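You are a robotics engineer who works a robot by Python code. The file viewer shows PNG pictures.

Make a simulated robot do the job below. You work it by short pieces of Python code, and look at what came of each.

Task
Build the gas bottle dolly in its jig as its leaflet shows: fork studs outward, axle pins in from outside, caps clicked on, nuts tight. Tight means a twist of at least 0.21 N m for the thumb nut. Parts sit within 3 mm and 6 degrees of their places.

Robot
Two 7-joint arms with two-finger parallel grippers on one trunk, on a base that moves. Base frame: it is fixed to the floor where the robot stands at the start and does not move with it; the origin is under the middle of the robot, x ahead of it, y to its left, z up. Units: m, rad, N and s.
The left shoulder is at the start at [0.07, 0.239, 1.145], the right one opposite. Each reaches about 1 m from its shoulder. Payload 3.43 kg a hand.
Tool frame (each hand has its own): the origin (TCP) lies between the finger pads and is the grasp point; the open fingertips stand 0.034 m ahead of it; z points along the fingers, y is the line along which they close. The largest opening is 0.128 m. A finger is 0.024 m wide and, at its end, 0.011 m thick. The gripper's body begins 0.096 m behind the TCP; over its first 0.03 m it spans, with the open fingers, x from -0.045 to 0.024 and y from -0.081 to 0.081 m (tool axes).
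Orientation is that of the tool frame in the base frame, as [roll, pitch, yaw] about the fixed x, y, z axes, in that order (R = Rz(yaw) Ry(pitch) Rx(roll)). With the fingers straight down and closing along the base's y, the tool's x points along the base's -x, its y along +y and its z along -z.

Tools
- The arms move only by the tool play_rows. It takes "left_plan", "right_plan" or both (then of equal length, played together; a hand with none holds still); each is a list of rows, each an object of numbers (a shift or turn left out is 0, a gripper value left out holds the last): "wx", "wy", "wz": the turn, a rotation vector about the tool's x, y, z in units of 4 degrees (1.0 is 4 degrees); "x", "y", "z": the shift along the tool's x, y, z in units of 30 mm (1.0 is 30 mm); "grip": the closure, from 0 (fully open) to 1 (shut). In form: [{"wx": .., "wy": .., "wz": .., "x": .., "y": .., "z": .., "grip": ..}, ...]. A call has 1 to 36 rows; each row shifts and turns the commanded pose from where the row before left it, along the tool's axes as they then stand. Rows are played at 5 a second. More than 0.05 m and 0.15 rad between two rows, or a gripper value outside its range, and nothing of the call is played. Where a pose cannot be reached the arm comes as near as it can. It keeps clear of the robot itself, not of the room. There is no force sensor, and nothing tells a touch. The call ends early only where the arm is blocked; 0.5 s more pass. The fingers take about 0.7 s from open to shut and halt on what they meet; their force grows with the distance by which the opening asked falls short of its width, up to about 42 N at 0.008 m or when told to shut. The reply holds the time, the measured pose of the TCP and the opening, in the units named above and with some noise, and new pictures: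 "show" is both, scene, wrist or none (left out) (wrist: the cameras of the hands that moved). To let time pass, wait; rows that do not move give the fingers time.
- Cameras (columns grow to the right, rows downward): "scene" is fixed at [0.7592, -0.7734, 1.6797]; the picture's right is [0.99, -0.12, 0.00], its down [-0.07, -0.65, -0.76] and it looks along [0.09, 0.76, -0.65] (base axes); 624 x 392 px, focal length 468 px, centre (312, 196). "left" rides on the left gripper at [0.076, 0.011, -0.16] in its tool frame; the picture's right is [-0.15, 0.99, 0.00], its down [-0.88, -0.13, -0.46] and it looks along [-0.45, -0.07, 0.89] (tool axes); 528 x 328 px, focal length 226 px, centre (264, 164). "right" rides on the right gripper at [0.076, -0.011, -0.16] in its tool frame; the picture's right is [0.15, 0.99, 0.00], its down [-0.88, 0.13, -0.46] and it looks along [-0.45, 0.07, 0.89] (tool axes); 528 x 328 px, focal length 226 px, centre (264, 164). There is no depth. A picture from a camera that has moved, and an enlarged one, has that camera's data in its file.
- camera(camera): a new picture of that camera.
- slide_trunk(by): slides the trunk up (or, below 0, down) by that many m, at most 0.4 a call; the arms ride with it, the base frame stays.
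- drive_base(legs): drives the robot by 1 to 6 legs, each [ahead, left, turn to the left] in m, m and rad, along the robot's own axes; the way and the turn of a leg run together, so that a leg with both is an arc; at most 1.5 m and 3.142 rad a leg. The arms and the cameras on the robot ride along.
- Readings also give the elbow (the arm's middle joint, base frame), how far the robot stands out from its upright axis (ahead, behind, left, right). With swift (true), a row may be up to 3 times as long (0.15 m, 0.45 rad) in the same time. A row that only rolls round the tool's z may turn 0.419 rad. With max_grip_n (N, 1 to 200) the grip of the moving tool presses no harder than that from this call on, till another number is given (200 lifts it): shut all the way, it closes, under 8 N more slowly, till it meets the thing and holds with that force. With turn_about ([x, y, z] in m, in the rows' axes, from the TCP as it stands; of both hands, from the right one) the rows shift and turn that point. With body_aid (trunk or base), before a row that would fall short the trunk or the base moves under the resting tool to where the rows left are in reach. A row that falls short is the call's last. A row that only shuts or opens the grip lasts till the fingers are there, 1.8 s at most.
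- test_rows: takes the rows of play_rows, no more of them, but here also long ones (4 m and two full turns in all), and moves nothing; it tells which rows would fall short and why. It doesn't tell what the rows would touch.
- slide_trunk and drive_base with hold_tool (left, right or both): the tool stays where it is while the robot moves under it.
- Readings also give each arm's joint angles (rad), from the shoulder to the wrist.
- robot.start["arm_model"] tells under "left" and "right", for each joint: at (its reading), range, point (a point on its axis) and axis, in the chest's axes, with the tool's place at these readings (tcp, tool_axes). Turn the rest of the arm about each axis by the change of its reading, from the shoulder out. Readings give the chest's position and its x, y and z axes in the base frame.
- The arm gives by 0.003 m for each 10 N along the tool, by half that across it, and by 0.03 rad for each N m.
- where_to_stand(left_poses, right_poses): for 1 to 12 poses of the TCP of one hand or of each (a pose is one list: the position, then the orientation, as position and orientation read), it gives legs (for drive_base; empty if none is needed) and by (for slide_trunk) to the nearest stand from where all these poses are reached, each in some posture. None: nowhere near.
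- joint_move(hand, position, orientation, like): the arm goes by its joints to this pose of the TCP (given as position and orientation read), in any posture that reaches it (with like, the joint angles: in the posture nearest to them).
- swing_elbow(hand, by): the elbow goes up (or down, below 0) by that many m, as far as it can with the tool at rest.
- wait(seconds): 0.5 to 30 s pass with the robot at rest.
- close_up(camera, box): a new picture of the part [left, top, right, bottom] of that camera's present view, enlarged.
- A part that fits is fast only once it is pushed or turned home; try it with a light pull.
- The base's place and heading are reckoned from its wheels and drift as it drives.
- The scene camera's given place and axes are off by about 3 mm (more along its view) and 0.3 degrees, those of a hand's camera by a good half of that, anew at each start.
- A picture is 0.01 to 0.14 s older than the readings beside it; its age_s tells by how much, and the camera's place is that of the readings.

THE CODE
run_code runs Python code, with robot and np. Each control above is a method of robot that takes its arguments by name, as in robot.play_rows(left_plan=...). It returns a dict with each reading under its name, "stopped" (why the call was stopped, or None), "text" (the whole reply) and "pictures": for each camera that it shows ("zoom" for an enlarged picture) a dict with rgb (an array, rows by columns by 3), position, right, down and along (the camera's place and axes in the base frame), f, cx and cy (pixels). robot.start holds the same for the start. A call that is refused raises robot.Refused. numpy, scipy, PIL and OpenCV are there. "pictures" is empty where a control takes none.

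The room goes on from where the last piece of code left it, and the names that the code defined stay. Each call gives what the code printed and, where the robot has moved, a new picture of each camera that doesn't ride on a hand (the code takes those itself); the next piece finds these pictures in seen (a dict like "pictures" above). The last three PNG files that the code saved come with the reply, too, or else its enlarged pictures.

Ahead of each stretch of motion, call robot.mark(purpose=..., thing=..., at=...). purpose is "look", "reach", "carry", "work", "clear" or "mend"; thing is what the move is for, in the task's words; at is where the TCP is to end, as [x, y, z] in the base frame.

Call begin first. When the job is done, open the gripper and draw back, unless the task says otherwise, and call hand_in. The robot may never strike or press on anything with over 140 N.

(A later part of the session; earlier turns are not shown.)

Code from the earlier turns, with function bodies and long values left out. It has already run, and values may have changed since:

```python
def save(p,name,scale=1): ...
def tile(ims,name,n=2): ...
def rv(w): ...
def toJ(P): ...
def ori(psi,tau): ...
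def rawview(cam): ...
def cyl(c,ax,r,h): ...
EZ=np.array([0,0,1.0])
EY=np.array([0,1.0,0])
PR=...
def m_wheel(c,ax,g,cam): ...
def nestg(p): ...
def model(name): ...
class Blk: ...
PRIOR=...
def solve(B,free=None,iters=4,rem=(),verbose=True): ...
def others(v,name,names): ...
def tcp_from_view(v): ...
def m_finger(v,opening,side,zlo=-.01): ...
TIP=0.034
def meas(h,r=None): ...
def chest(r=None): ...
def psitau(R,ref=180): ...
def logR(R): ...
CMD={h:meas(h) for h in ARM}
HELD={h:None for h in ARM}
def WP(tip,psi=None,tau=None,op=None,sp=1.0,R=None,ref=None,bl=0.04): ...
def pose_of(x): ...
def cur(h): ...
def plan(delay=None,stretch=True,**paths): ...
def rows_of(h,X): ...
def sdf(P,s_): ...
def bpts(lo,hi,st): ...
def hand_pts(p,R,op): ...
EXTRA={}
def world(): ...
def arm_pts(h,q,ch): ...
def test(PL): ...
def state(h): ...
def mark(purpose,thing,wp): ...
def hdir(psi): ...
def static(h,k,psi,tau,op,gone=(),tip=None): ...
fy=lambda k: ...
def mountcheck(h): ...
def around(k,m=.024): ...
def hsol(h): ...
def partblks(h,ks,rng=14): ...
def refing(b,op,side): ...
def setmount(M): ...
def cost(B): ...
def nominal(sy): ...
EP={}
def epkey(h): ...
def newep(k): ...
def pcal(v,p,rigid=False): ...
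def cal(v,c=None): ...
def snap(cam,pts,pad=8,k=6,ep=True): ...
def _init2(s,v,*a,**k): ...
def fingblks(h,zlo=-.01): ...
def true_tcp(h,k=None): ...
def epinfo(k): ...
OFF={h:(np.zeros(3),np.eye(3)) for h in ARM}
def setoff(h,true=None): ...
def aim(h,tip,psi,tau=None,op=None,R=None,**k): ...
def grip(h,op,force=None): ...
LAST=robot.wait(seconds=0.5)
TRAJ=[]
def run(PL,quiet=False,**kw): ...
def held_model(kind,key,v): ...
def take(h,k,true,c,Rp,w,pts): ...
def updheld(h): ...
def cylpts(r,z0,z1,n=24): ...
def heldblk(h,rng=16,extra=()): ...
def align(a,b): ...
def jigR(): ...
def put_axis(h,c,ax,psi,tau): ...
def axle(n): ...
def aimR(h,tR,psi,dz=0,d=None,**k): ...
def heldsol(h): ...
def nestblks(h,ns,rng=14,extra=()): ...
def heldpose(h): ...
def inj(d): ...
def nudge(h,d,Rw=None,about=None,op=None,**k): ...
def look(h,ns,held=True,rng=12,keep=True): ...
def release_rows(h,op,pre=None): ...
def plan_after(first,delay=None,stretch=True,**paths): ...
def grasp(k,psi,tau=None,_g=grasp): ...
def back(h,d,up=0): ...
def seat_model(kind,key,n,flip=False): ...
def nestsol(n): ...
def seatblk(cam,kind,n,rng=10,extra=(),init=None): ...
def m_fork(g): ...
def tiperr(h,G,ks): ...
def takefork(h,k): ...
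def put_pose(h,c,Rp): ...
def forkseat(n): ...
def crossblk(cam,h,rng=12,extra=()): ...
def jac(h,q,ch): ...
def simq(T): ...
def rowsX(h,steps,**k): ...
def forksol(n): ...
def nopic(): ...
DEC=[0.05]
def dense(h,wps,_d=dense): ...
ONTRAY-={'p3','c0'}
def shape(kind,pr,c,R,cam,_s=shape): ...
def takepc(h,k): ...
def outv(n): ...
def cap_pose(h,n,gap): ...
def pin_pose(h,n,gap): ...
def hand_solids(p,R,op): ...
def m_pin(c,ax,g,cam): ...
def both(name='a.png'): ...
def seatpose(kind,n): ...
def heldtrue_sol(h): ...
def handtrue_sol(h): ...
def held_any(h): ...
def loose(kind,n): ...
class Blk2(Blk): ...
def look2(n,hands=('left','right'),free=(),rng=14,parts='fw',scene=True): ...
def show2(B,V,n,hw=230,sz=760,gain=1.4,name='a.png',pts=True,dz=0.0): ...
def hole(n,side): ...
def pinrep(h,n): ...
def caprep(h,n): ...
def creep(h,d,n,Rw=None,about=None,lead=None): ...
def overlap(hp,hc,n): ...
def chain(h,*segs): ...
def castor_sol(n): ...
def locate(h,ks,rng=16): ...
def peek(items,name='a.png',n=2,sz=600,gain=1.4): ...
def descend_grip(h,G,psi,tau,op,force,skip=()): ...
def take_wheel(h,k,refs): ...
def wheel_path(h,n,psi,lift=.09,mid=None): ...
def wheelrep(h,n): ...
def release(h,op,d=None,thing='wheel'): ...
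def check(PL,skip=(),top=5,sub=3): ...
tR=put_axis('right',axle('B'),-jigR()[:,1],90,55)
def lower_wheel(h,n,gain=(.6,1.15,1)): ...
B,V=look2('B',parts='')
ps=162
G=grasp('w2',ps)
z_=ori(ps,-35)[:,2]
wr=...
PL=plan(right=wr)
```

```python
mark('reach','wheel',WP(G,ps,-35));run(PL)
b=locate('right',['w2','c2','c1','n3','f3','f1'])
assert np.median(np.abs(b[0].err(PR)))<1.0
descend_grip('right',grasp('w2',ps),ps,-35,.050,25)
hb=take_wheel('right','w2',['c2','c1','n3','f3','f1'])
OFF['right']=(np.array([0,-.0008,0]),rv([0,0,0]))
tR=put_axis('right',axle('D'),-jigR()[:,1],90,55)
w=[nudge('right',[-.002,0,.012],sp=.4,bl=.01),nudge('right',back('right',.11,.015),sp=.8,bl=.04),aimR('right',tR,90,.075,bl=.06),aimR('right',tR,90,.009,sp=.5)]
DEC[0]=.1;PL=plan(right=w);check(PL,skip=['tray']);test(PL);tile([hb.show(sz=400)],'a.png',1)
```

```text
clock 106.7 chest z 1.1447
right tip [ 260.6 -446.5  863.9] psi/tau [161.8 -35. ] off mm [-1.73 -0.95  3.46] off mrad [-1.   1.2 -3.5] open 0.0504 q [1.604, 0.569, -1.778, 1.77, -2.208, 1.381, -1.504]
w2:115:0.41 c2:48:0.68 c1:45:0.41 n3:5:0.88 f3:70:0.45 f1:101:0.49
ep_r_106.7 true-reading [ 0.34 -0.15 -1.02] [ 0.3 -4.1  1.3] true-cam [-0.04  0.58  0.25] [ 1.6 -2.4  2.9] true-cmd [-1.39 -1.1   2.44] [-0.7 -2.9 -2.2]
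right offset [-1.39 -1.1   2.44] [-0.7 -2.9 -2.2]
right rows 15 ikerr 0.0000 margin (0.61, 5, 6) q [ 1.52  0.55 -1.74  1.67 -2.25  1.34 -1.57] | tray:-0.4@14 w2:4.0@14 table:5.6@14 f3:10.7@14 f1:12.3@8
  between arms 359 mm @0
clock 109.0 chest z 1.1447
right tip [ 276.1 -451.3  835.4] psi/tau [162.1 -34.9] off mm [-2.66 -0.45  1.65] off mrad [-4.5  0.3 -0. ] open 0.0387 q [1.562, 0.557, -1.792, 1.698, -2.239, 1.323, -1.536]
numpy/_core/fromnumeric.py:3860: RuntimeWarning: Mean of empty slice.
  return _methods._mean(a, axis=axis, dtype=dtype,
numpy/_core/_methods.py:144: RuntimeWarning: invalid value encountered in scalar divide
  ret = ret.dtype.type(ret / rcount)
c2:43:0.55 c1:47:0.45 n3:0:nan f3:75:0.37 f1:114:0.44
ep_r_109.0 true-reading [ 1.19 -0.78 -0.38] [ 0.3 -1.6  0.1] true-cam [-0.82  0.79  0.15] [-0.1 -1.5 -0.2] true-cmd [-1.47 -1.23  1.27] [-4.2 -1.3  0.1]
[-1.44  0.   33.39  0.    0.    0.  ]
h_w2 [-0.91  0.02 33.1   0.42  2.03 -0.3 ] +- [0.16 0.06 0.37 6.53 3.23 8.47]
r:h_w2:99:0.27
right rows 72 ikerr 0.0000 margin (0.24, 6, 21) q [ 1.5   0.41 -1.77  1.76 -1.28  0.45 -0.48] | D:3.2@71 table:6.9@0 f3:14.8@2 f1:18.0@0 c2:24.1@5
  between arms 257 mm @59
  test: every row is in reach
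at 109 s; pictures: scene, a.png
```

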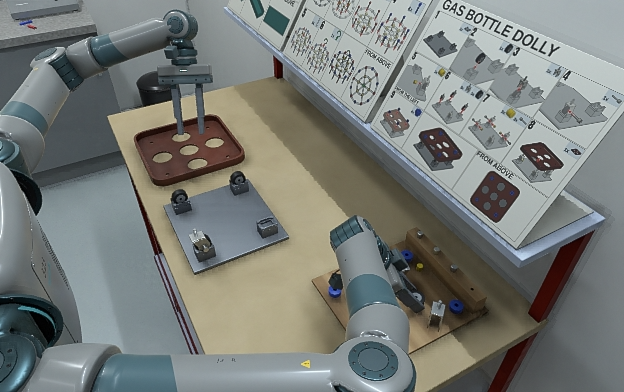

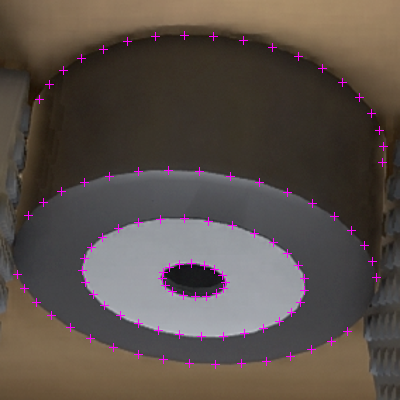

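```python
OFF['right']=(np.array([0,-.0008,0.0005]),rv([0,0,0]))
w=[nudge('right',[-.002,0,.012],sp=.4,bl=.01),nudge('right',back('right',.11,.015),sp=.8,bl=.04),aimR('right',tR,90,.075,bl=.06),aimR('right',tR,90,.009,sp=.5)]
PL=plan(right=w)
mark('carry','wheel',aimR('right',tR,90));run(PL)
b=look('right','ABCD');wheelrep('right','D');tile([x.show(sz=400) for x in b],'a.png',3)
```

```text
clock 114.3 chest z 1.1443
right tip [ 83.6 -96.7 882.8] psi/tau [90.  54.8] off mm [-0.21 -0.68  0.54] off mrad [-2.4 -0.9  3.1] open 0.0387 q [1.196, 0.414, -1.339, 1.784, -1.59, 0.796, -0.375]
A:81:0.51 B:64:0.64 C:68:0.53 D:61:0.35 h_w2:96:0.43
ep_r_114.3 true-reading [-0.15 -1.14 -1.1 ] [-1.4  0.1 -1.9] true-cam [ 1.31 -0.66 -0.31] [ 0.5 -1.2 -0.7] true-cmd [-0.36 -1.82 -0.56] [-3.8 -0.8  1.1]
h_w2 [-0.91  0.02 33.04  0.68  3.42 -0.48]
wheel-axle [-0.35 -1.07  7.98] [    1.45 -1000.       2.37]
at 114 s; pictures: scene, a.png
```

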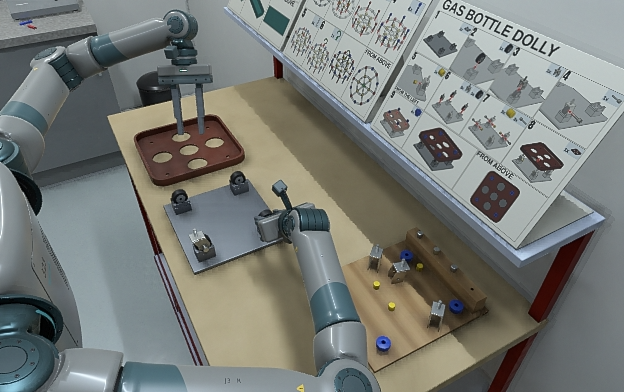

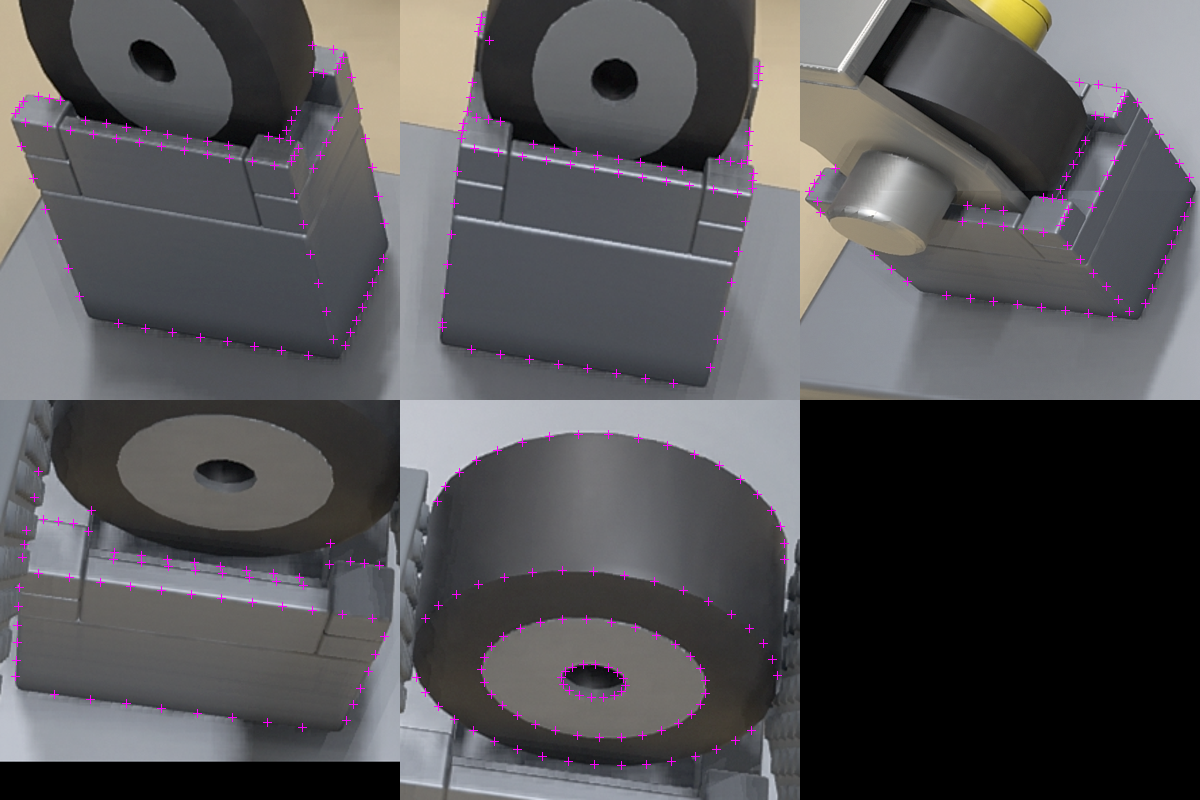

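```python
run({'right':chain('right',([.0003,.0014,-.0012],2,None),([0,0,-.0067],4,None))})
b=look('right','BCD');wheelrep('right','D');tile([x.show(sz=400) for x in b[2:]],'a.png',3)
```

```text
clock 115.8 chest z 1.1443
right tip [ 85.1 -95.5 875.6] psi/tau [90.  54.8] off mm [ 1.   -0.95  1.24] off mrad [-2.4 -0.9  3.1] open 0.0387 q [1.187, 0.408, -1.34, 1.772, -1.592, 0.791, -0.386]
B:64:0.61 C:66:0.52 D:51:0.18 h_w2:98:0.51
ep_r_115.8 true-reading [-0.37 -0.77 -0.5 ] [-0.8  0.5 -2.2] true-cam [-0.33 -1.31 -0.33] [ 0.  -0.8 -0.9] true-cmd [ 0.63 -1.72  0.74] [-3.1 -0.4  0.9]
h_w2 [-0.9   0.03 33.    0.26  2.91 -0.19]
wheel-axle [0.94 0.41 1.41] [    0.7  -1000.       2.26]
at 116 s; pictures: scene, a.png
```

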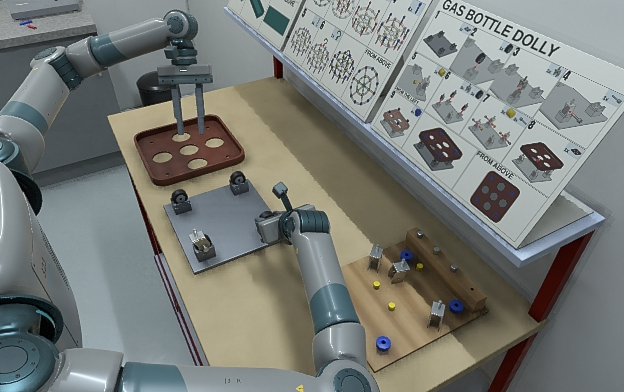

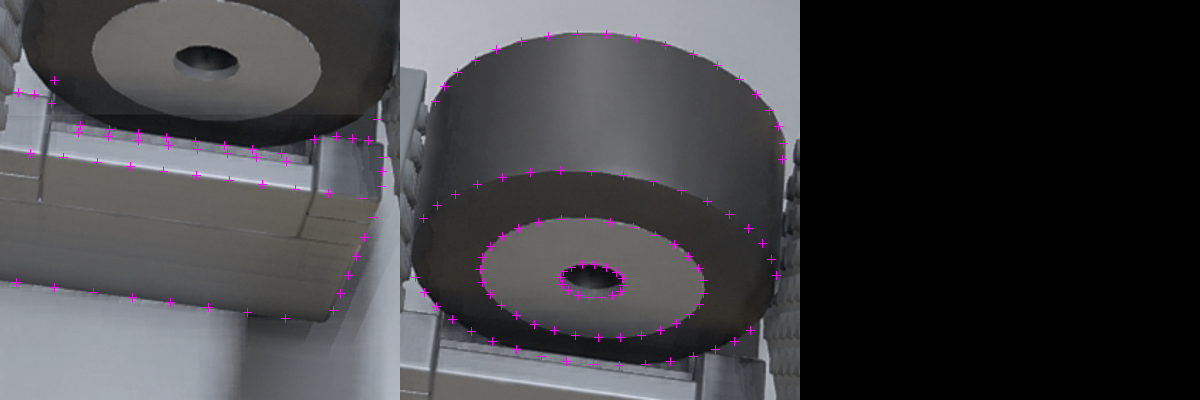

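```python
release('right',.054,[-.0004,0,-.0012]);EXTRA['wD']=[cyl(axle('D'),EY,.0197,.018)]
contact={30.8,31.4,32.4,59.5,61.0,62.1,63.0,64.3,65.3,69.5,70.7}
def feats(h):
    out=[];hist=[]
    for T in TRAJ:
        if T['h']!=h: continue
        if 'Q' not in T: T['Q']=simq(T)
        hist+=list(np.diff(T['Q'],axis=0))
        k='ep_%s_%.1f'%(h[0],T['clock'])
        if k not in EP or T['clock'] in contact: continue
        p,R=true_tcp(h,k);pc,Rc=T['cmd'];e=np.r_[p+R[:,2]*TIP-pc-Rc[:,2]*TIP,logR(R@Rc.T)]
        out.append(dict(e=e,J=jac(h,T['q1'],T['chest']),dq=np.array(hist),tip=pc+Rc[:,2]*TIP,R=Rc,t=T['clock'],ch=T['chest'],closed=T['X'][-1,8]==0))
    return out
FE=feats('right');print(len(FE))
def skew(a): return np.array([[0,-a[2],a[1]],[a[2],0,-a[0]],[-a[1],a[0],0]])
def play(dq,w):
    z=np.zeros(7)
    for d in dq: z=np.clip(z+d/w,-1,1)
    return z
Wt=np.r_[1,1,1,.2,.2,.2]
def design(f,w,mode):
    A=[np.block([[np.eye(3),-skew(f['tip']-[0,-.2,.87])],[np.zeros((3,3)),np.eye(3)]])]
    if 'p' in mode: A.append(f['J']*play(f['dq'],w))
    if 'v' in mode: A.append(f['J']*np.tanh(f['dq'][-1]/.01))
    if 'c' in mode: A.append(np.r_[0,0,f['ch'][0][2]-1.144,0,0,0][:,None])
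    return np.hstack(A)*Wt[:,None]
for mode,w in [('',1),('c',1),('p',.0005),('p',.002),('p',.005),('p',.02),('v',1),('pv',.001),('pc',.001)]:
    A=np.vstack([design(f,w,mode) for f in FE]);y=np.concatenate([f['e']*Wt for f in FE]);x=np.linalg.lstsq(A,y,rcond=None)[0];r=(y-A@x).reshape(-1,6)/Wt
    print(mode,w,'rms',np.round(r.std(0)*1000,2),'par',np.round(x*1000,1))
```

```text
32
 1 rms [0.56 0.8  0.73 2.28 2.08 2.63] par [-0.8 -0.5  0.1 -0.7  0.6 -1.8]
c 1 rms [0.56 0.8  0.73 2.28 2.08 2.63] par [ -0.8  -0.5   0.1  -0.7   0.6  -1.8 -16.1]
p 0.0005 rms [0.53 0.76 0.73 2.23 1.97 2.72] par [-0.9 -0.5 -0.2 -0.8  0.4 -1.5  0.2 -0.4 -1.   0.2 -0.8 -0.7  0.7]
p 0.002 rms [0.52 0.78 0.73 2.26 1.97 2.69] par [-1.  -0.5 -0.1 -0.9  0.4 -1.5  0.3 -0.2 -1.1  0.4 -0.6 -0.6  0.8]
p 0.005 rms [0.54 0.8  0.72 2.24 2.01 2.65] par [-1.  -0.6 -0.1 -0.9  0.5 -1.6  0.2  0.  -1.   0.5 -0.6 -0.4  0.8]
p 0.02 rms [0.55 0.75 0.71 2.18 1.91 2.65] par [-1.  -0.9 -1.  -1.8  1.1 -2.  -0.1  0.2 -2.6 -0.4 -0.9 -0.9  0.9]
v 1 rms [0.55 0.79 0.75 2.27 2.15 2.54] par [-0.9 -0.6  0.1 -0.8  0.8 -1.9  0.6  0.1 -0.1  0.1  1.1  1.1  1.3]
pv 0.001 rms [0.47 0.71 0.73 2.19 2.2  2.77] par [-0.9 -0.6 -0.1 -0.8  0.3 -1.6  0.1 -0.4 -1.1  0.7 -1.8 -0.8  1.1  1.   0.2  0.8 -1.5  4.3  1.3 -1.6]
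pc 0.001 rms [0.52 0.77 0.73 2.25 1.97 2.71] par [ -0.9  -0.5  -0.1  -0.8   0.4  -1.6   0.2  -0.3  -1.    0.3  -0.6  -0.6   0.7 -16.2]
at 117 s; pictures: scene
```

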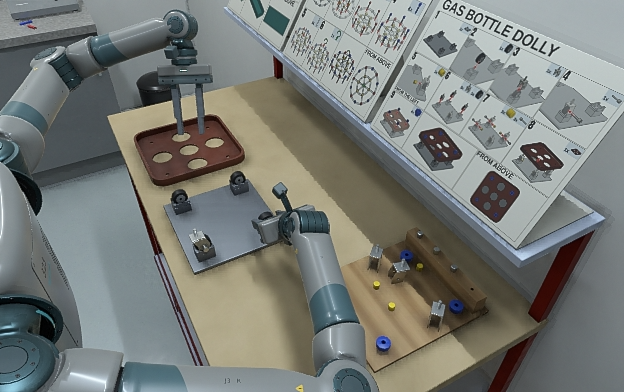

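```python
def fgrasp(k,psi,tau):
    f=hdir(fy(k));lean=np.sign(tau)*np.sign(hdir(psi)@f)   # +1: the fingers point toward the stud side
    return np.r_[PR[k][:2],0]+f*(.004+lean*.006*abs(tau)/35)+EZ*(PR['zt'][0]+.0185)
for tau in(30,35,40): static('right','f3',fy('f3'),tau,.040,tip=fgrasp('f3',fy('f3'),tau));static('right','f3',fy('f3'),tau,.040,tip=fgrasp('f3',fy('f3'),tau)+[0,0,.02])
ps=fy('f3');ta=38;G=fgrasp('f3',ps,ta);z_=ori(ps,ta)[:,2]
OFF['right']=(np.array([-.001,-.0005,0.0003]),np.eye(3))
wr=[nudge('right',back('right',.04,.06),sp=.7,bl=.04),aim('right',G-z_*.14+[-.02,.02,0],ps+5,ta+2,.042,bl=.05),aim('right',G-z_*.035,ps,ta,.042,sp=.6)]
DEC[0]=.1;PL=plan(right=wr);check(PL);test(PL)
```

```text
r f3 40 30 err0.000 m0.93 j3 [ 1.5   0.81 -1.63  1.47 -1.58  0.93 -0.05] shelf:6 n3:19 rack:54 c2:56
r f3 40 30 err0.000 m0.98 j3 [ 1.5   0.82 -1.59  1.48 -1.58  0.98 -0.05] shelf:-2 n3:31 rack:54 c2:60
r f3 40 35 err0.000 m0.91 j3 [ 1.49  0.85 -1.66  1.51 -1.58  0.81 -0.05] n3:19 shelf:19 rack:54 c2:56
r f3 40 35 err0.000 m0.95 j3 [ 1.5   0.86 -1.61  1.52 -1.59  0.86 -0.05] shelf:11 n3:31 rack:54 c2:59
r f3 40 40 err0.000 m0.87 j3 [ 1.49  0.89 -1.69  1.55 -1.58  0.68 -0.05] n3:19 shelf:34 rack:54 c2:56
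r f3 40 40 err0.000 m0.92 j3 [ 1.49  0.9  -1.65  1.56 -1.59  0.74 -0.05] shelf:23 n3:31 rack:54 c2:59
right rows 57 ikerr 0.0000 margin (0.56, 4, 20) q [ 1.47  0.93 -1.57  1.6  -1.61  0.82 -0.04] | D:6.2@0 wD:7.2@0 f3:9.9@56 shelf:29.7@56 plate:34.2@0
  between arms 272 mm @5
  test: every row is in reach
at 117 s; pictures: scene
```

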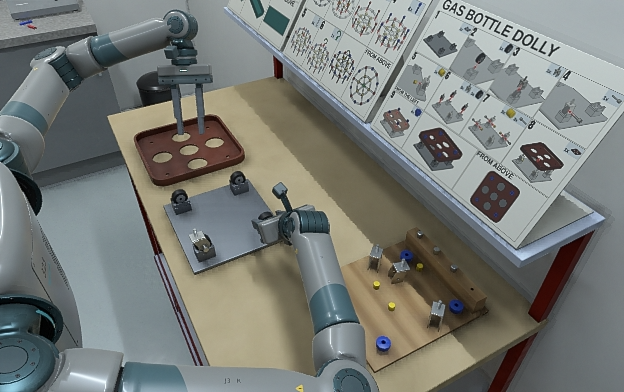

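```python
mark('reach','fork',WP(G,ps,ta));run(PL)
b=locate('right',['f3','n3','c2','c3','f1','n1','p3'][:6]);sb=seatblk('scene','w','D');solve([sb],free=['wD'],rem=(3,))
tile([b[0].show(sz=500),sb.show(sz=500)],'a.png',2)
```

```text
clock 120.9 chest z 1.1425
right tip [ 267.9 -524.9  871.9] psi/tau [40.1 37.9] off mm [-1.35 -0.98 -1.22] off mrad [-3.6 -0.1  0.8] open 0.042 q [1.302, 0.932, -1.312, 1.628, -1.707, 0.956, -0.04]
f3:84:0.45 n3:24:0.28 c2:50:0.35 c3:47:0.39 f1:112:0.36 n1:0:nan
ep_r_120.9 true-reading [ 0.58 -0.95  1.58] [ 0.1 -1.6 -1.3] true-cam [ 1.59 -0.18  0.31] [-1.9 -1.  -0.6] true-cmd [-0.78 -1.93  0.36] [-3.5 -1.8 -0.5]
wD [-0.79  0.26  0.52  9.44 -0.    4.46] +- [ 0.51  1.29  1.3  11.92 30.   11.32]
s:wD:108:0.34
at 121 s; pictures: scene, a.png
```

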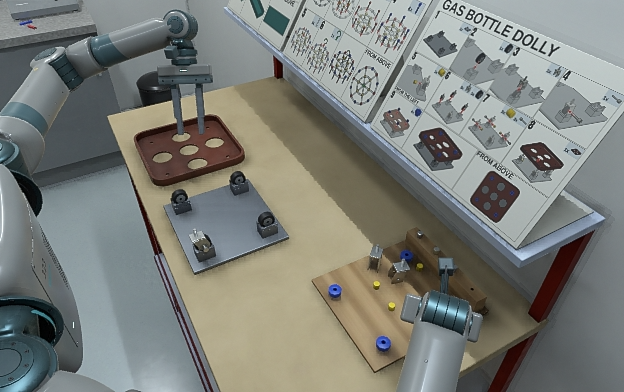

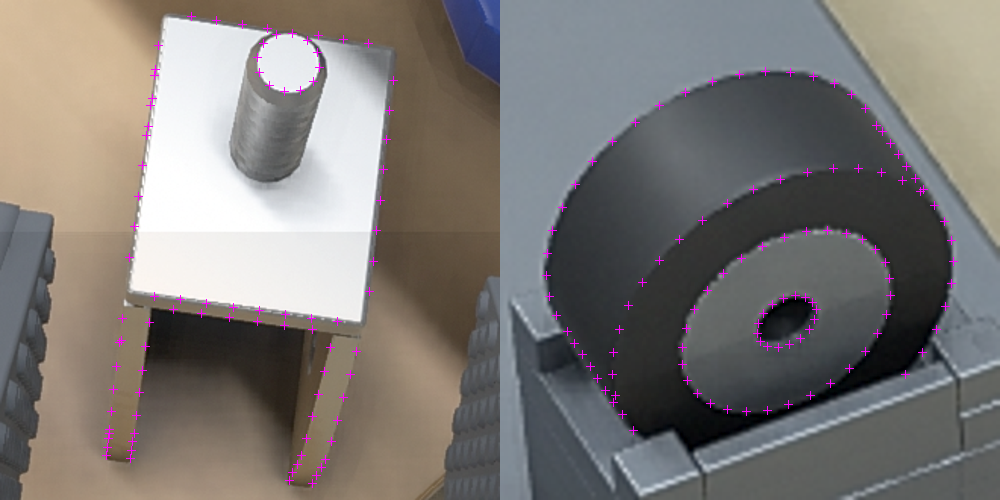

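```python
def setoff(h,true=None,g=0.7):
    p,R=true or true_tcp(h);pc,Rc=CMD[h];o=p+R[:,2]*TIP-pc-Rc[:,2]*TIP;w=logR(R@Rc.T)
    OFF[h]=(OFF[h][0]*(1-g)+o*g,rv(logR(OFF[h][1])*.5+w*.5));print(h,'offset',np.round(OFF[h][0]*1000,2),np.round(logR(OFF[h][1])*1000,1))
def take_fork(h,k,refs):
    ONTRAY.discard(k);b=locate(h,refs);takefork(h,k);key='h_'+k
    _,R=true_tcp(h);A=np.abs(R.T@np.array([*hdir(fy(k))]))
    PRIOR[key]=(PR[key].copy(),np.array([.0005,.0001,.0005,.002,.005,.002]))
    hb=heldblk(h);solve([hb],free=[key],rem=(3,));updheld(h);return hb
descend_grip('right',fgrasp('f3',ps,ta),ps,ta,.040,30)
hb=take_fork('right','f3',['n3','c2','c3','f1','p3'])
tR=put_pose('right',*forkseat('D'));print(tR[0],psitau(tR[1],0))
OFF['right']=(np.array([-.0005,-.001,0.0003]),np.eye(3))
w=[nudge('right',[-.003,0,.012],sp=.4,bl=.01),nudge('right',[-.09,0.0,.085],sp=.8,bl=.05),aimR('right',tR,0,.095,bl=.05),aimR('right',tR,0,.037,sp=.5)]
DEC[0]=.1;PL=plan(right=w);check(PL,skip=['tray']);test(PL);tile([hb.show(sz=600)],'a.png',1)
```

```text
right offset [-0.84 -1.5   0.34] [-1.7 -0.9 -0.3]
right rows 15 ikerr 0.0000 margin (0.93, 4, 3) q [ 1.45  0.87 -1.61  1.54 -1.61  0.77 -0.05] | f3:6.6@14 tray:10.7@14 table:16.7@14 n3:17.0@14 shelf:27.0@7
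  between arms 359 mm @14
clock 123.5 chest z 1.1425
right tip [ 284.2 -511.2  847. ] psi/tau [40.1 38. ] off mm [-1.47 -2.13  1.57] off mrad [-0.3 -0.7  0.7] open 0.0254 q [1.269, 0.878, -1.319, 1.564, -1.73, 0.918, -0.054]
n3:13:0.88 c2:44:1.35 c3:33:1.02 f1:86:1.05 p3:2:1.30
ep_r_123.5 true-reading [ 0.61  0.57 -1.1 ] [-11.3  -8.1  -0.2] true-cam [ 1.96  1.25 -0.77] [-12.5  -8.3   1.2] true-cmd [-0.86 -1.56  0.47] [-11.6  -8.7   0.5]
[-19.7108  -0.      42.2356   0.       0.       0.    ]
h_f3 [-19.58  -0.01  43.23   0.34  -2.26   1.93] +- [0.18 0.05 0.28 1.63 2.9  1.28]
r:h_f3:70:0.47
[ 0.0935 -0.0981  0.8789] (np.float64(-0.2575830926423249), np.float64(38.110895518977806))
right rows 57 ikerr 0.0000 margin (0.21, 6, 41) q [ 1.58 -0.07 -1.62  1.83 -2.21  1.74  1.86] | wD:3.1@56 table:7.0@0 n3:20.3@0 shelf:25.1@2 D:31.1@56
  between arms 166 mm @56
  test: every row is in reach
at 124 s; pictures: scene, a.png
```

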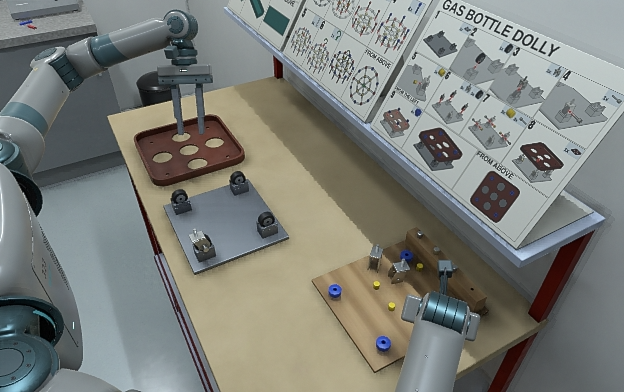

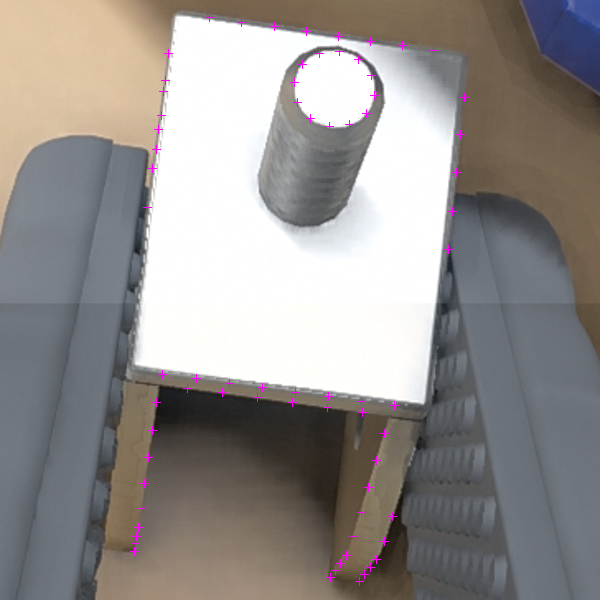

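```python
k=epkey('right');newep(k)
b=partblks('right',['n3','c2','c3','f1'],10);print([(x.name,np.round(x.x[:2],1)) for x in b])
solve(b,free=[k],rem=(3,));epinfo(k)
tile([x.show(sz=400) for x in b],'a.png',4);save(robot.camera(camera='right')['pictures']['right'],'b.png',2)
```

```text
[('n3', array([-3.5, -3.1])), ('c2', array([-6.5, -2.2])), ('c3', array([-5.7, -3.5])), ('f1', array([-6.5, -3.8]))]
ep_r_123.5 [ 0.81 -1.05  0.65  0.31  1.94 -0.51] +- [0.25 0.14 0.1  0.62 1.03 0.32]
r:n3:24:0.23 r:c2:50:0.34 r:c3:46:0.41 r:f1:96:0.44
ep_r_123.5 true-reading [ 0.38 -0.64 -0.64] [ 0.1 -1.4 -1.2] true-cam [ 1.73  0.04 -0.31] [-1.2 -1.7  0.2] true-cmd [-1.09 -2.77  0.92] [-0.2 -2.1 -0.5]
at 124 s; pictures: a.png, b.png
```

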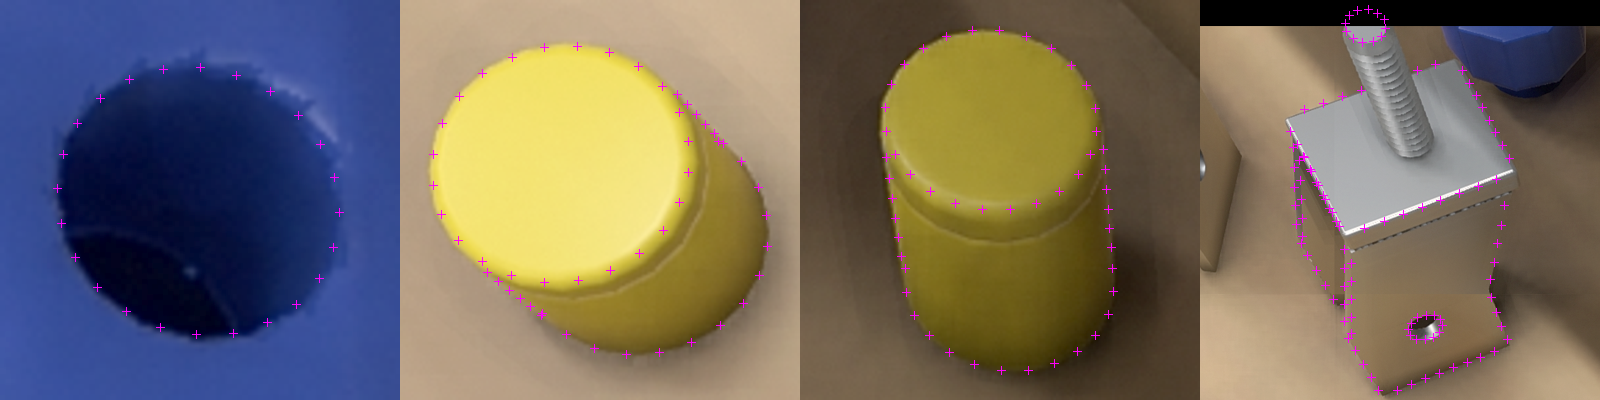

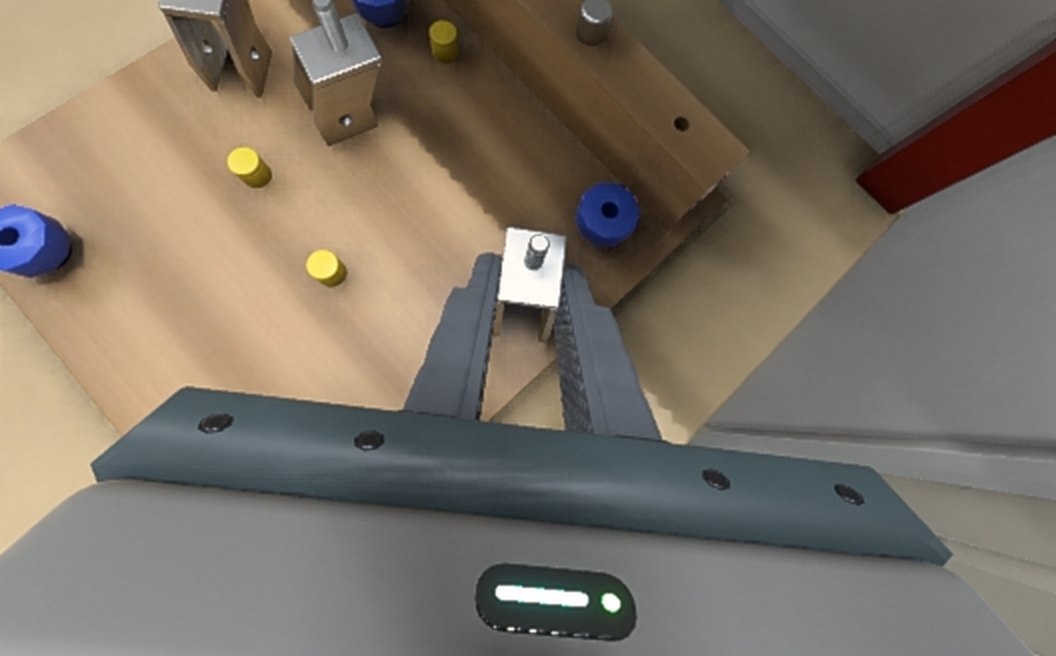

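```python
takefork('right','f3');PRIOR['h_f3']=(PR['h_f3'].copy(),np.array([.0005,.0001,.0005,.002,.005,.002]))
hb=heldblk('right');solve([hb],free=['h_f3'],rem=(3,));updheld('right')
tR=put_pose('right',*forkseat('D'))
w=[nudge('right',[-.003,0,.012],sp=.4,bl=.01),nudge('right',[-.09,0.0,.085],sp=.8,bl=.05),aimR('right',tR,0,.095,bl=.05),aimR('right',tR,0,.037,sp=.5)]
PL=plan(right=w);mark('carry','fork',aimR('right',tR,0));run(PL)
def forkrep(h,n):
    c,Rp=heldpose(h);cs,Rs=forkseat(n);print('fork-seat',inj(c-cs),inj(logR(Rp@Rs.T)));return cs-c,Rs@Rp.T,c
def lookfork(h,n,others='',scene=True):
    H=HELD[h];b=nestblks(h,n+others,12);b.append(heldblk(h));fr=[epkey(h),H['key']];solve(b,free=fr,rem=(3,),verbose=False);updheld(h)
    x=None
    if scene:
        p,R=true_tcp(h);Vc=cal(rawview('scene'))
        x=crossblk('scene',h,6);print('scene shift',np.round(x.x[:2],2),len(x.idx))
    print(' '.join('%s:%d:%.2f'%(y.name,len(y.idx),np.median(np.abs(y.err(PR)))) for y in b));epinfo(epkey(h));print(H['key'],np.round(PR[H['key']]*1000,2))
    tile([y.show(sz=500) for y in [b[0],b[-1]]+([x] if x is not None and len(x.idx) else [])],'a.png',3);return forkrep(h,n)
d,Rw,c=lookfork('right','D','B');save(robot.camera(camera='right')['pictures']['right'],'b.png',2)
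```

```text
[-19.2599   0.      43.143    0.       0.       0.    ]
h_f3 [-19.61   0.01  43.59   0.48   1.15   1.82] +- [0.19 0.05 0.29 1.63 3.   1.3 ]
r:h_f3:71:0.47
clock 127.8 chest z 1.1437
right tip [ 92.6 -97.5 917.9] psi/tau [-0.2 38.2] off mm [-1.28 -0.45  1.96] off mrad [ 2.  -2.   0.7] open 0.0254 q [1.634, -0.075, -1.665, 1.852, -2.166, 1.695, 1.92]
scene shift [ 8.06 -1.19] 19
D:34:0.52 B:85:0.35 h_f3:71:0.55
ep_r_127.8 true-reading [ 0.1  -0.27 -1.19] [-1.  -1.6 -0.3] true-cam [-1.06  0.5   0.3 ] [-2.  -1.8 -2.1] true-cmd [-1.17 -0.72  0.77] [ 0.9 -3.6  0.4]
h_f3 [-19.78  -0.03  43.54   1.32  -0.03   0.98]
fork-seat [-0.77  0.33 37.37] [ 1.07 -2.45  1.53]
at 128 s; pictures: scene, a.png, b.png
```

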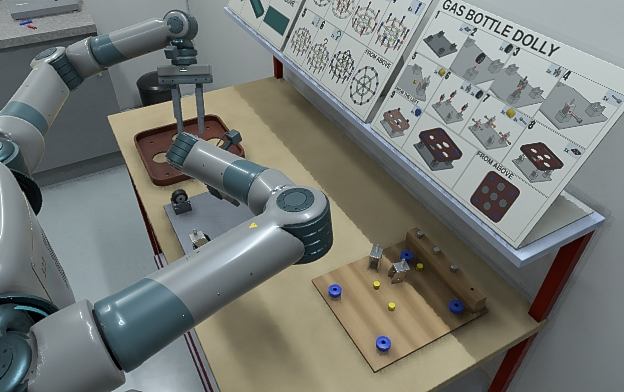

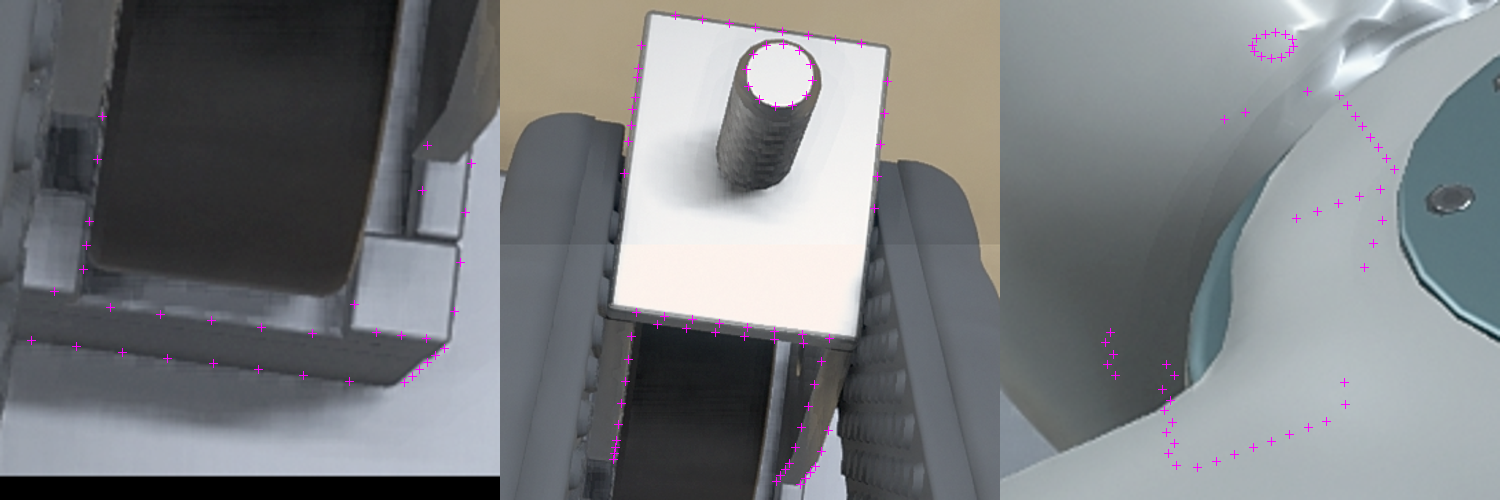

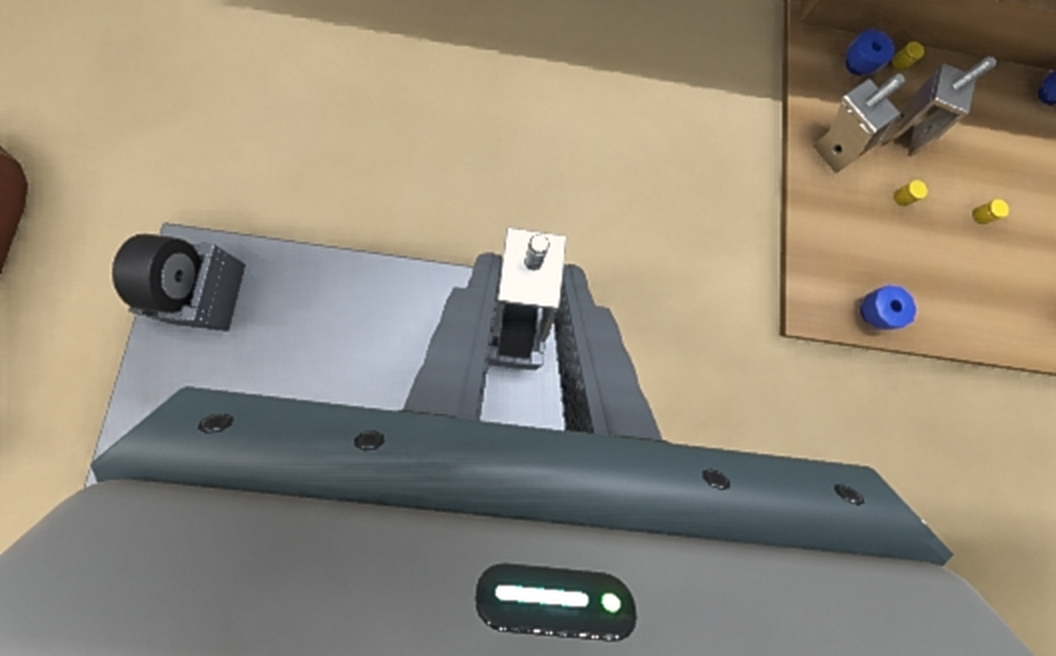

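```python
def lookfork(h,n,others='',parts=(),cross=()):
    H=HELD[h];b=nestblks(h,n+others,12);b+=partblks(h,parts,12) if parts else [];b.append(heldblk(h));fr=[epkey(h),H['key']];solve(b,free=fr,rem=(3,),verbose=False);updheld(h)
    xs=[crossblk(c,h,6) for c in cross]
    for x in xs: print('cross shift',np.round(x.x[:2],2),len(x.idx))
    print(' '.join('%s:%d:%.2f'%(y.name,len(y.idx),np.median(np.abs(y.err(PR)))) for y in b if len(y.idx)));epinfo(epkey(h));print(H['key'],np.round(PR[H['key']]*1000,2))
    tile([y.show(sz=500) for y in [b[0],b[-1]]+[x for x in xs if len(x.idx)]],'a.png',3);return forkrep(h,n)
d,Rw,c=lookfork('right','D','B',['n0','c1','c2'])
DEC[0]=.04
PL=plan(right=[nudge('right',d*[.7,.7,0]-EZ*.002,sp=.1,bl=.001),nudge('right',d*[.7,.7,1]+EZ*.0078,sp=.25)]);print(len(PL['right']));run(PL)
d,Rw,c=lookfork('right','D','B',['n0','c1','c2'])
```

```text
D:34:0.67 B:85:0.66 n0:24:0.27 c1:50:0.37 c2:51:0.44 h_f3:70:0.49
ep_r_127.8 true-reading [ 0.33 -0.29 -1.07] [-1.3  1.   0.4] true-cam [-0.84  0.47  0.42] [-2.2  0.8 -1.4] true-cmd [-0.95 -0.74  0.89] [ 0.7 -1.   1.1]
h_f3 [-19.66  -0.06  43.4    1.06   1.15   1.41]
fork-seat [-0.59  0.33 37.7 ] [ 0.91 -1.03  1.74]
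6
clock 129.2 chest z 1.1437
right tip [ 93.5 -98.6 886.9] psi/tau [-0.3 38. ] off mm [-0.72 -1.29  0.92] off mrad [-1.3 -0.  -0.9] open 0.0254 q [1.59, -0.079, -1.705, 1.841, -2.213, 1.674, 1.93]
D:32:0.93 B:85:0.47 n0:24:0.20 c1:50:0.47 c2:44:0.46 h_f3:71:0.51
ep_r_129.2 true-reading [ 0.88  0.04 -0.1 ] [0.1 0.5 1.6] true-cam [-0.35  0.21  0.58] [-1.4  1.3  1.5] true-cmd [ 0.17 -1.25  0.82] [-1.2  0.5  0.7]
h_f3 [-19.74  -0.03  43.42   1.1   -0.11   0.94]
fork-seat [ 0.86 -0.47  7.68] [-1.24  1.72  1.74]
at 129 s; pictures: scene, a.png
```

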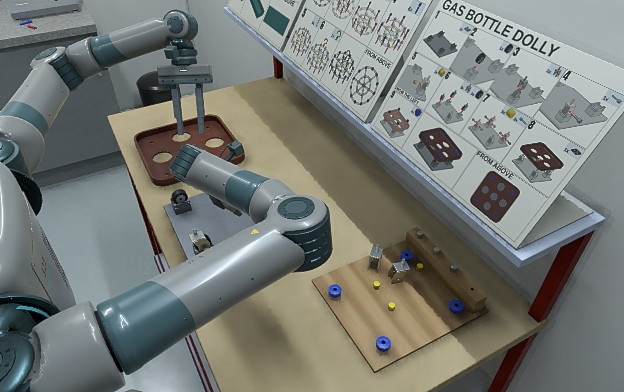

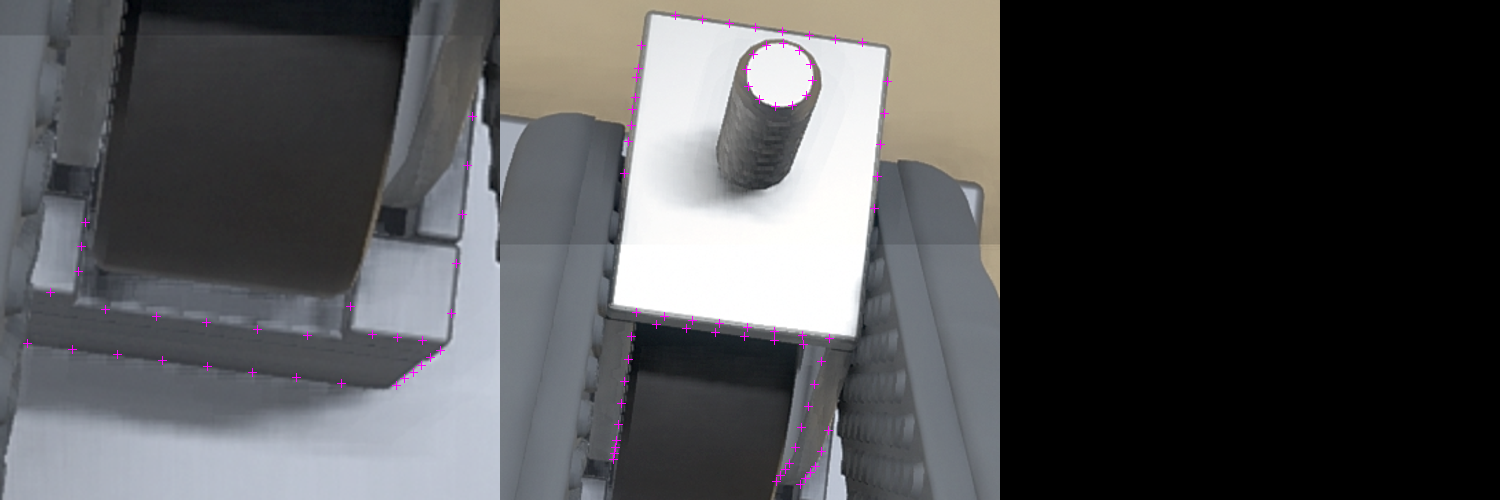

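```python
run({'right':chain('right',([-.0006,.00035,-.0008],1,None),([0,0,-.0042],3,None))})
d,Rw,c=lookfork('right','D','B',['n0','c1','c2'])
```

```text
clock 130.5 chest z 1.1437
right tip [ 91.9 -99.1 881.9] psi/tau [-0.2 38.1] off mm [-1.74 -2.21  0.94] off mrad [ 0.2 -1.   0.3] open 0.0254 q [1.581, -0.082, -1.714, 1.841, -2.224, 1.672, 1.939]
D:40:0.50 B:77:0.51 n0:24:0.21 c1:50:0.53 c2:30:0.31 h_f3:68:0.35
ep_r_130.5 true-reading [ 1.03  1.11 -0.74] [-0.2  0.8  0.7] true-cam [-0.98 -0.68  0.74] [-1.8  1.2  1.2] true-cmd [-0.72 -1.1   0.2 ] [ 0.  -0.3  1. ]
h_f3 [-19.72   0.02  43.11   0.65  -1.71   0.31]
fork-seat [-0.78 -0.    2.31] [-0.78  2.6   2.33]
at 130 s; pictures: scene, a.png
```

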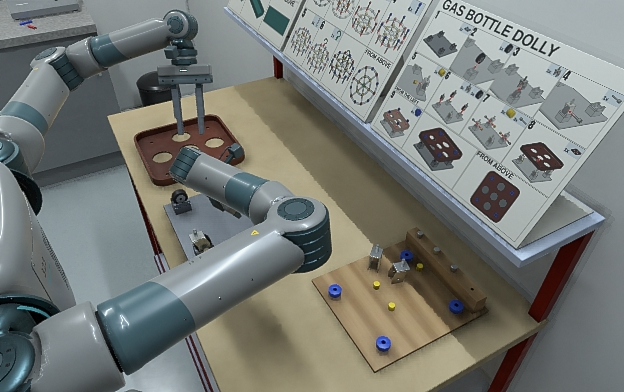

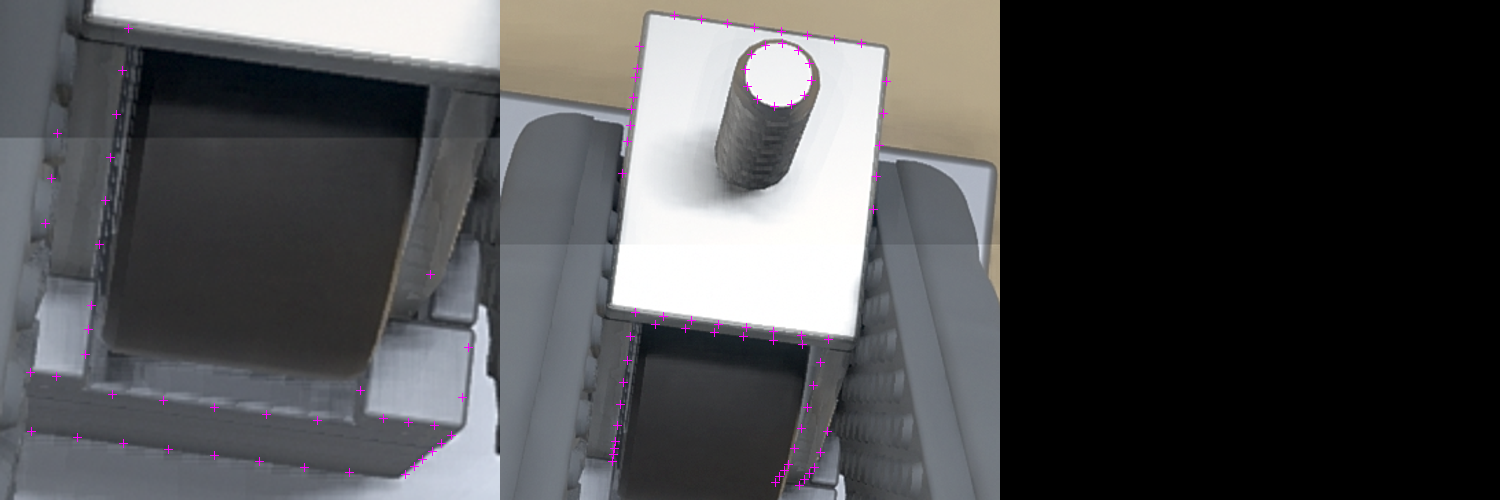

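```python
mark('clear','fork',nudge('right',back('right',.05,.03)))
X=chain('right',([.0003,0,-.0025],2,None));run({'right':np.vstack([X,np.r_[X[-1,:8],.042]])},quiet=True);HELD['right']=None;EXTRA['fD']=forksol('D')
for tau in(-15,-20,-25): static('left','f1',fy('f1')+180,tau,.038,tip=fgrasp('f1',fy('f1')+180,tau));static('left','f0',fy('f0')+180,tau,.038,tip=fgrasp('f0',fy('f0')+180,tau))
for tau in(28,34): static('left','f0',fy('f0'),tau,.038,['f1'],tip=fgrasp('f0',fy('f0'),tau));static('left','f0',fy('f0'),tau,.038,['f1'],tip=fgrasp('f0',fy('f0'),tau)+[0,0,.02])
print(LAST['left_joint angles'])
```

```text
l f1 165 -15 err0.000 m0.26 j2 [ 1.54 -0.14 -1.63  0.82  1.41 -1.31  0.73] f0:11 n2:19 shelf:20 c1:39
l f0 222 -15 err0.000 m0.26 j2 [ 1.56 -0.14 -1.68  0.86  1.37 -1.53  1.75] f1:6 shelf:29 n2:32 c1:44
l f1 165 -20 err0.000 m0.32 j2 [ 1.53 -0.08 -1.65  0.98  1.32 -1.25  0.85] f0:10 n2:18 c1:39 shelf:41
l f0 222 -20 err0.000 m0.25 j2 [ 1.55 -0.15 -1.7   0.91  1.29 -1.55  1.81] f1:6 n2:32 c1:44 shelf:45
l f1 165 -25 err0.000 m0.36 j2 [ 1.54 -0.04 -1.67  1.1   1.23 -1.2   0.96] f0:8 n2:18 c1:38 c3:41
l f0 222 -25 err0.000 m0.24 j2 [ 1.55 -0.16 -1.72  0.95  1.22 -1.57  1.87] f1:6 n2:32 c1:43 shelf:60
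l f0 42 28 err0.000 m0.23 j2 [ 1.55 -0.17 -1.74  0.96  1.18 -1.58 -1.24] shelf:17 n2:32 c1:43 c3:67
l f0 42 28 err0.000 m0.24 j2 [ 1.56 -0.17 -1.69  0.97  1.16 -1.62 -1.26] shelf:11 n2:40 c1:52 c3:73
l f0 42 34 err0.000 m0.21 j2 [ 1.54 -0.19 -1.77  0.99  1.1  -1.61 -1.19] n2:32 shelf:34 c1:41 c3:67
l f0 42 34 err0.000 m0.21 j2 [ 1.56 -0.19 -1.73  1.    1.09 -1.65 -1.21] shelf:24 n2:40 c1:52 c3:73
[1.527, 1.271, -1.229, 1.733, 2.056, -1.822, 1.731]
at 132 s; pictures: scene
```

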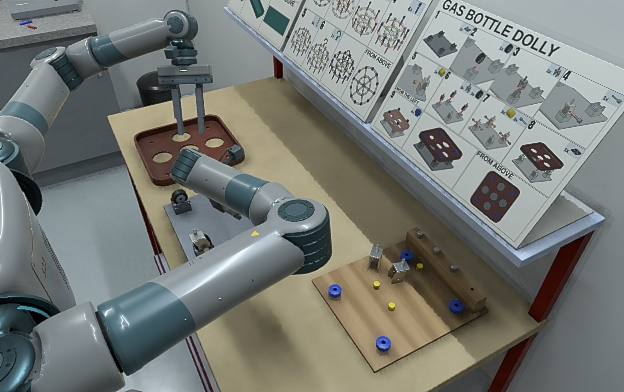

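```python
ps=fy('f1')+180;ta=-20;G=fgrasp('f1',ps,ta);z_=ori(ps,ta)[:,2]
OFF['left']=(np.array([-.0015,.0003,0.0005]),np.eye(3))
wr=[nudge('right',back('right',.05,.05),sp=.7,bl=.04),WP([.08,-.60,.98],80,25,.028)]
wl=[WP([.1,-.1,1.02],205,-5,.04,bl=.1),aim('left',G-z_*.14+[-.01,.01,0],ps+2,ta,.04,bl=.05),aim('left',G-z_*.04,ps,ta,.040,sp=.6)]
DEC[0]=.1;PL=plan(right=wr,left=wl,stretch=False,delay={'left':4});check(PL);test(PL)
```

```text
left rows 75 ikerr 0.0000 margin (0.18, 6, 32) q [ 1.49 -0.06 -1.43  1.06  1.17 -1.42  0.85] | f1:14.7@74 f0:15.5@74 shelf:28.8@67 c1:47.9@74 n2:48.9@74
right rows 75 ikerr 0.0000 margin (0.21, 6, 11) q [ 1.39  1.16 -1.11  1.79 -1.27  1.56 -0.75] | fD:7.1@0 D:8.8@0 wD:10.8@0 plate:42.0@0 table:52.1@0
  between arms 165 mm @0
  test: every row is in reach
at 132 s; pictures: scene
```

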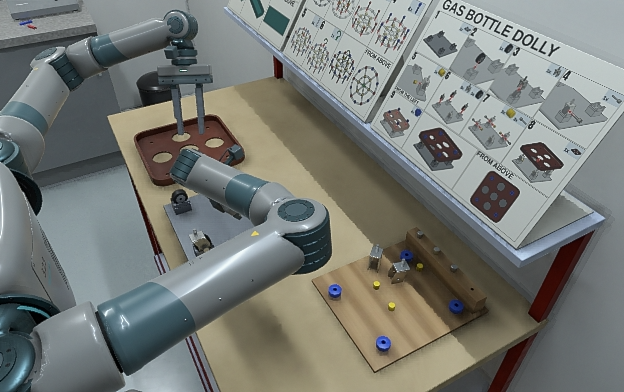

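```python
mark('reach','fork',WP(G,ps,ta));run(PL)
b=locate('left',['f1','f0','c1','c2','n2','c3','n0']);sb=seatblk('scene','f','D');solve([sb],free=['fD'],rem=(3,))
tile([b[0].show(sz=500),b[1].show(sz=500),sb.show(sz=500)],'a.png',3)
```

```text
clock 137.8 chest z 1.1419
right tip [  78.4 -600.4  981.2] psi/tau [79.7 25.1] off mm [-1.57 -0.42  1.21] off mrad [ 1.7  0.2 -5.4] open 0.028 q [1.724, 1.196, -1.532, 1.808, -1.171, 1.417, -0.773]
left tip [ 273.2 -375.5  885.8] psi/tau [164.5 -19.9] off mm [-1.47  1.17  2.95] off mrad [ 1.7  0.6 -2.5] open 0.0401 q [1.58, -0.028, -1.587, 1.11, 1.311, -1.339, 0.902]
f1:106:0.40 f0:108:0.47 c1:47:0.47 c2:50:0.50 n2:0:nan c3:44:0.56 n0:0:nan
ep_l_137.8 true-reading [ 0.02  0.81 -0.25] [2.3 0.8 0.6] true-cam [-0.19 -0.7   0.32] [ 1.7 -1.7  0.3] true-cmd [-1.45  1.98  2.71] [ 4.1  1.4 -1.9]
fD [-0.08  0.12  0.45 -1.71 -2.04 -3.54] +- [ 0.57  1.3   1.29  9.54  7.89 10.65]
s:fD:86:0.25
at 138 s; pictures: scene, a.png
```

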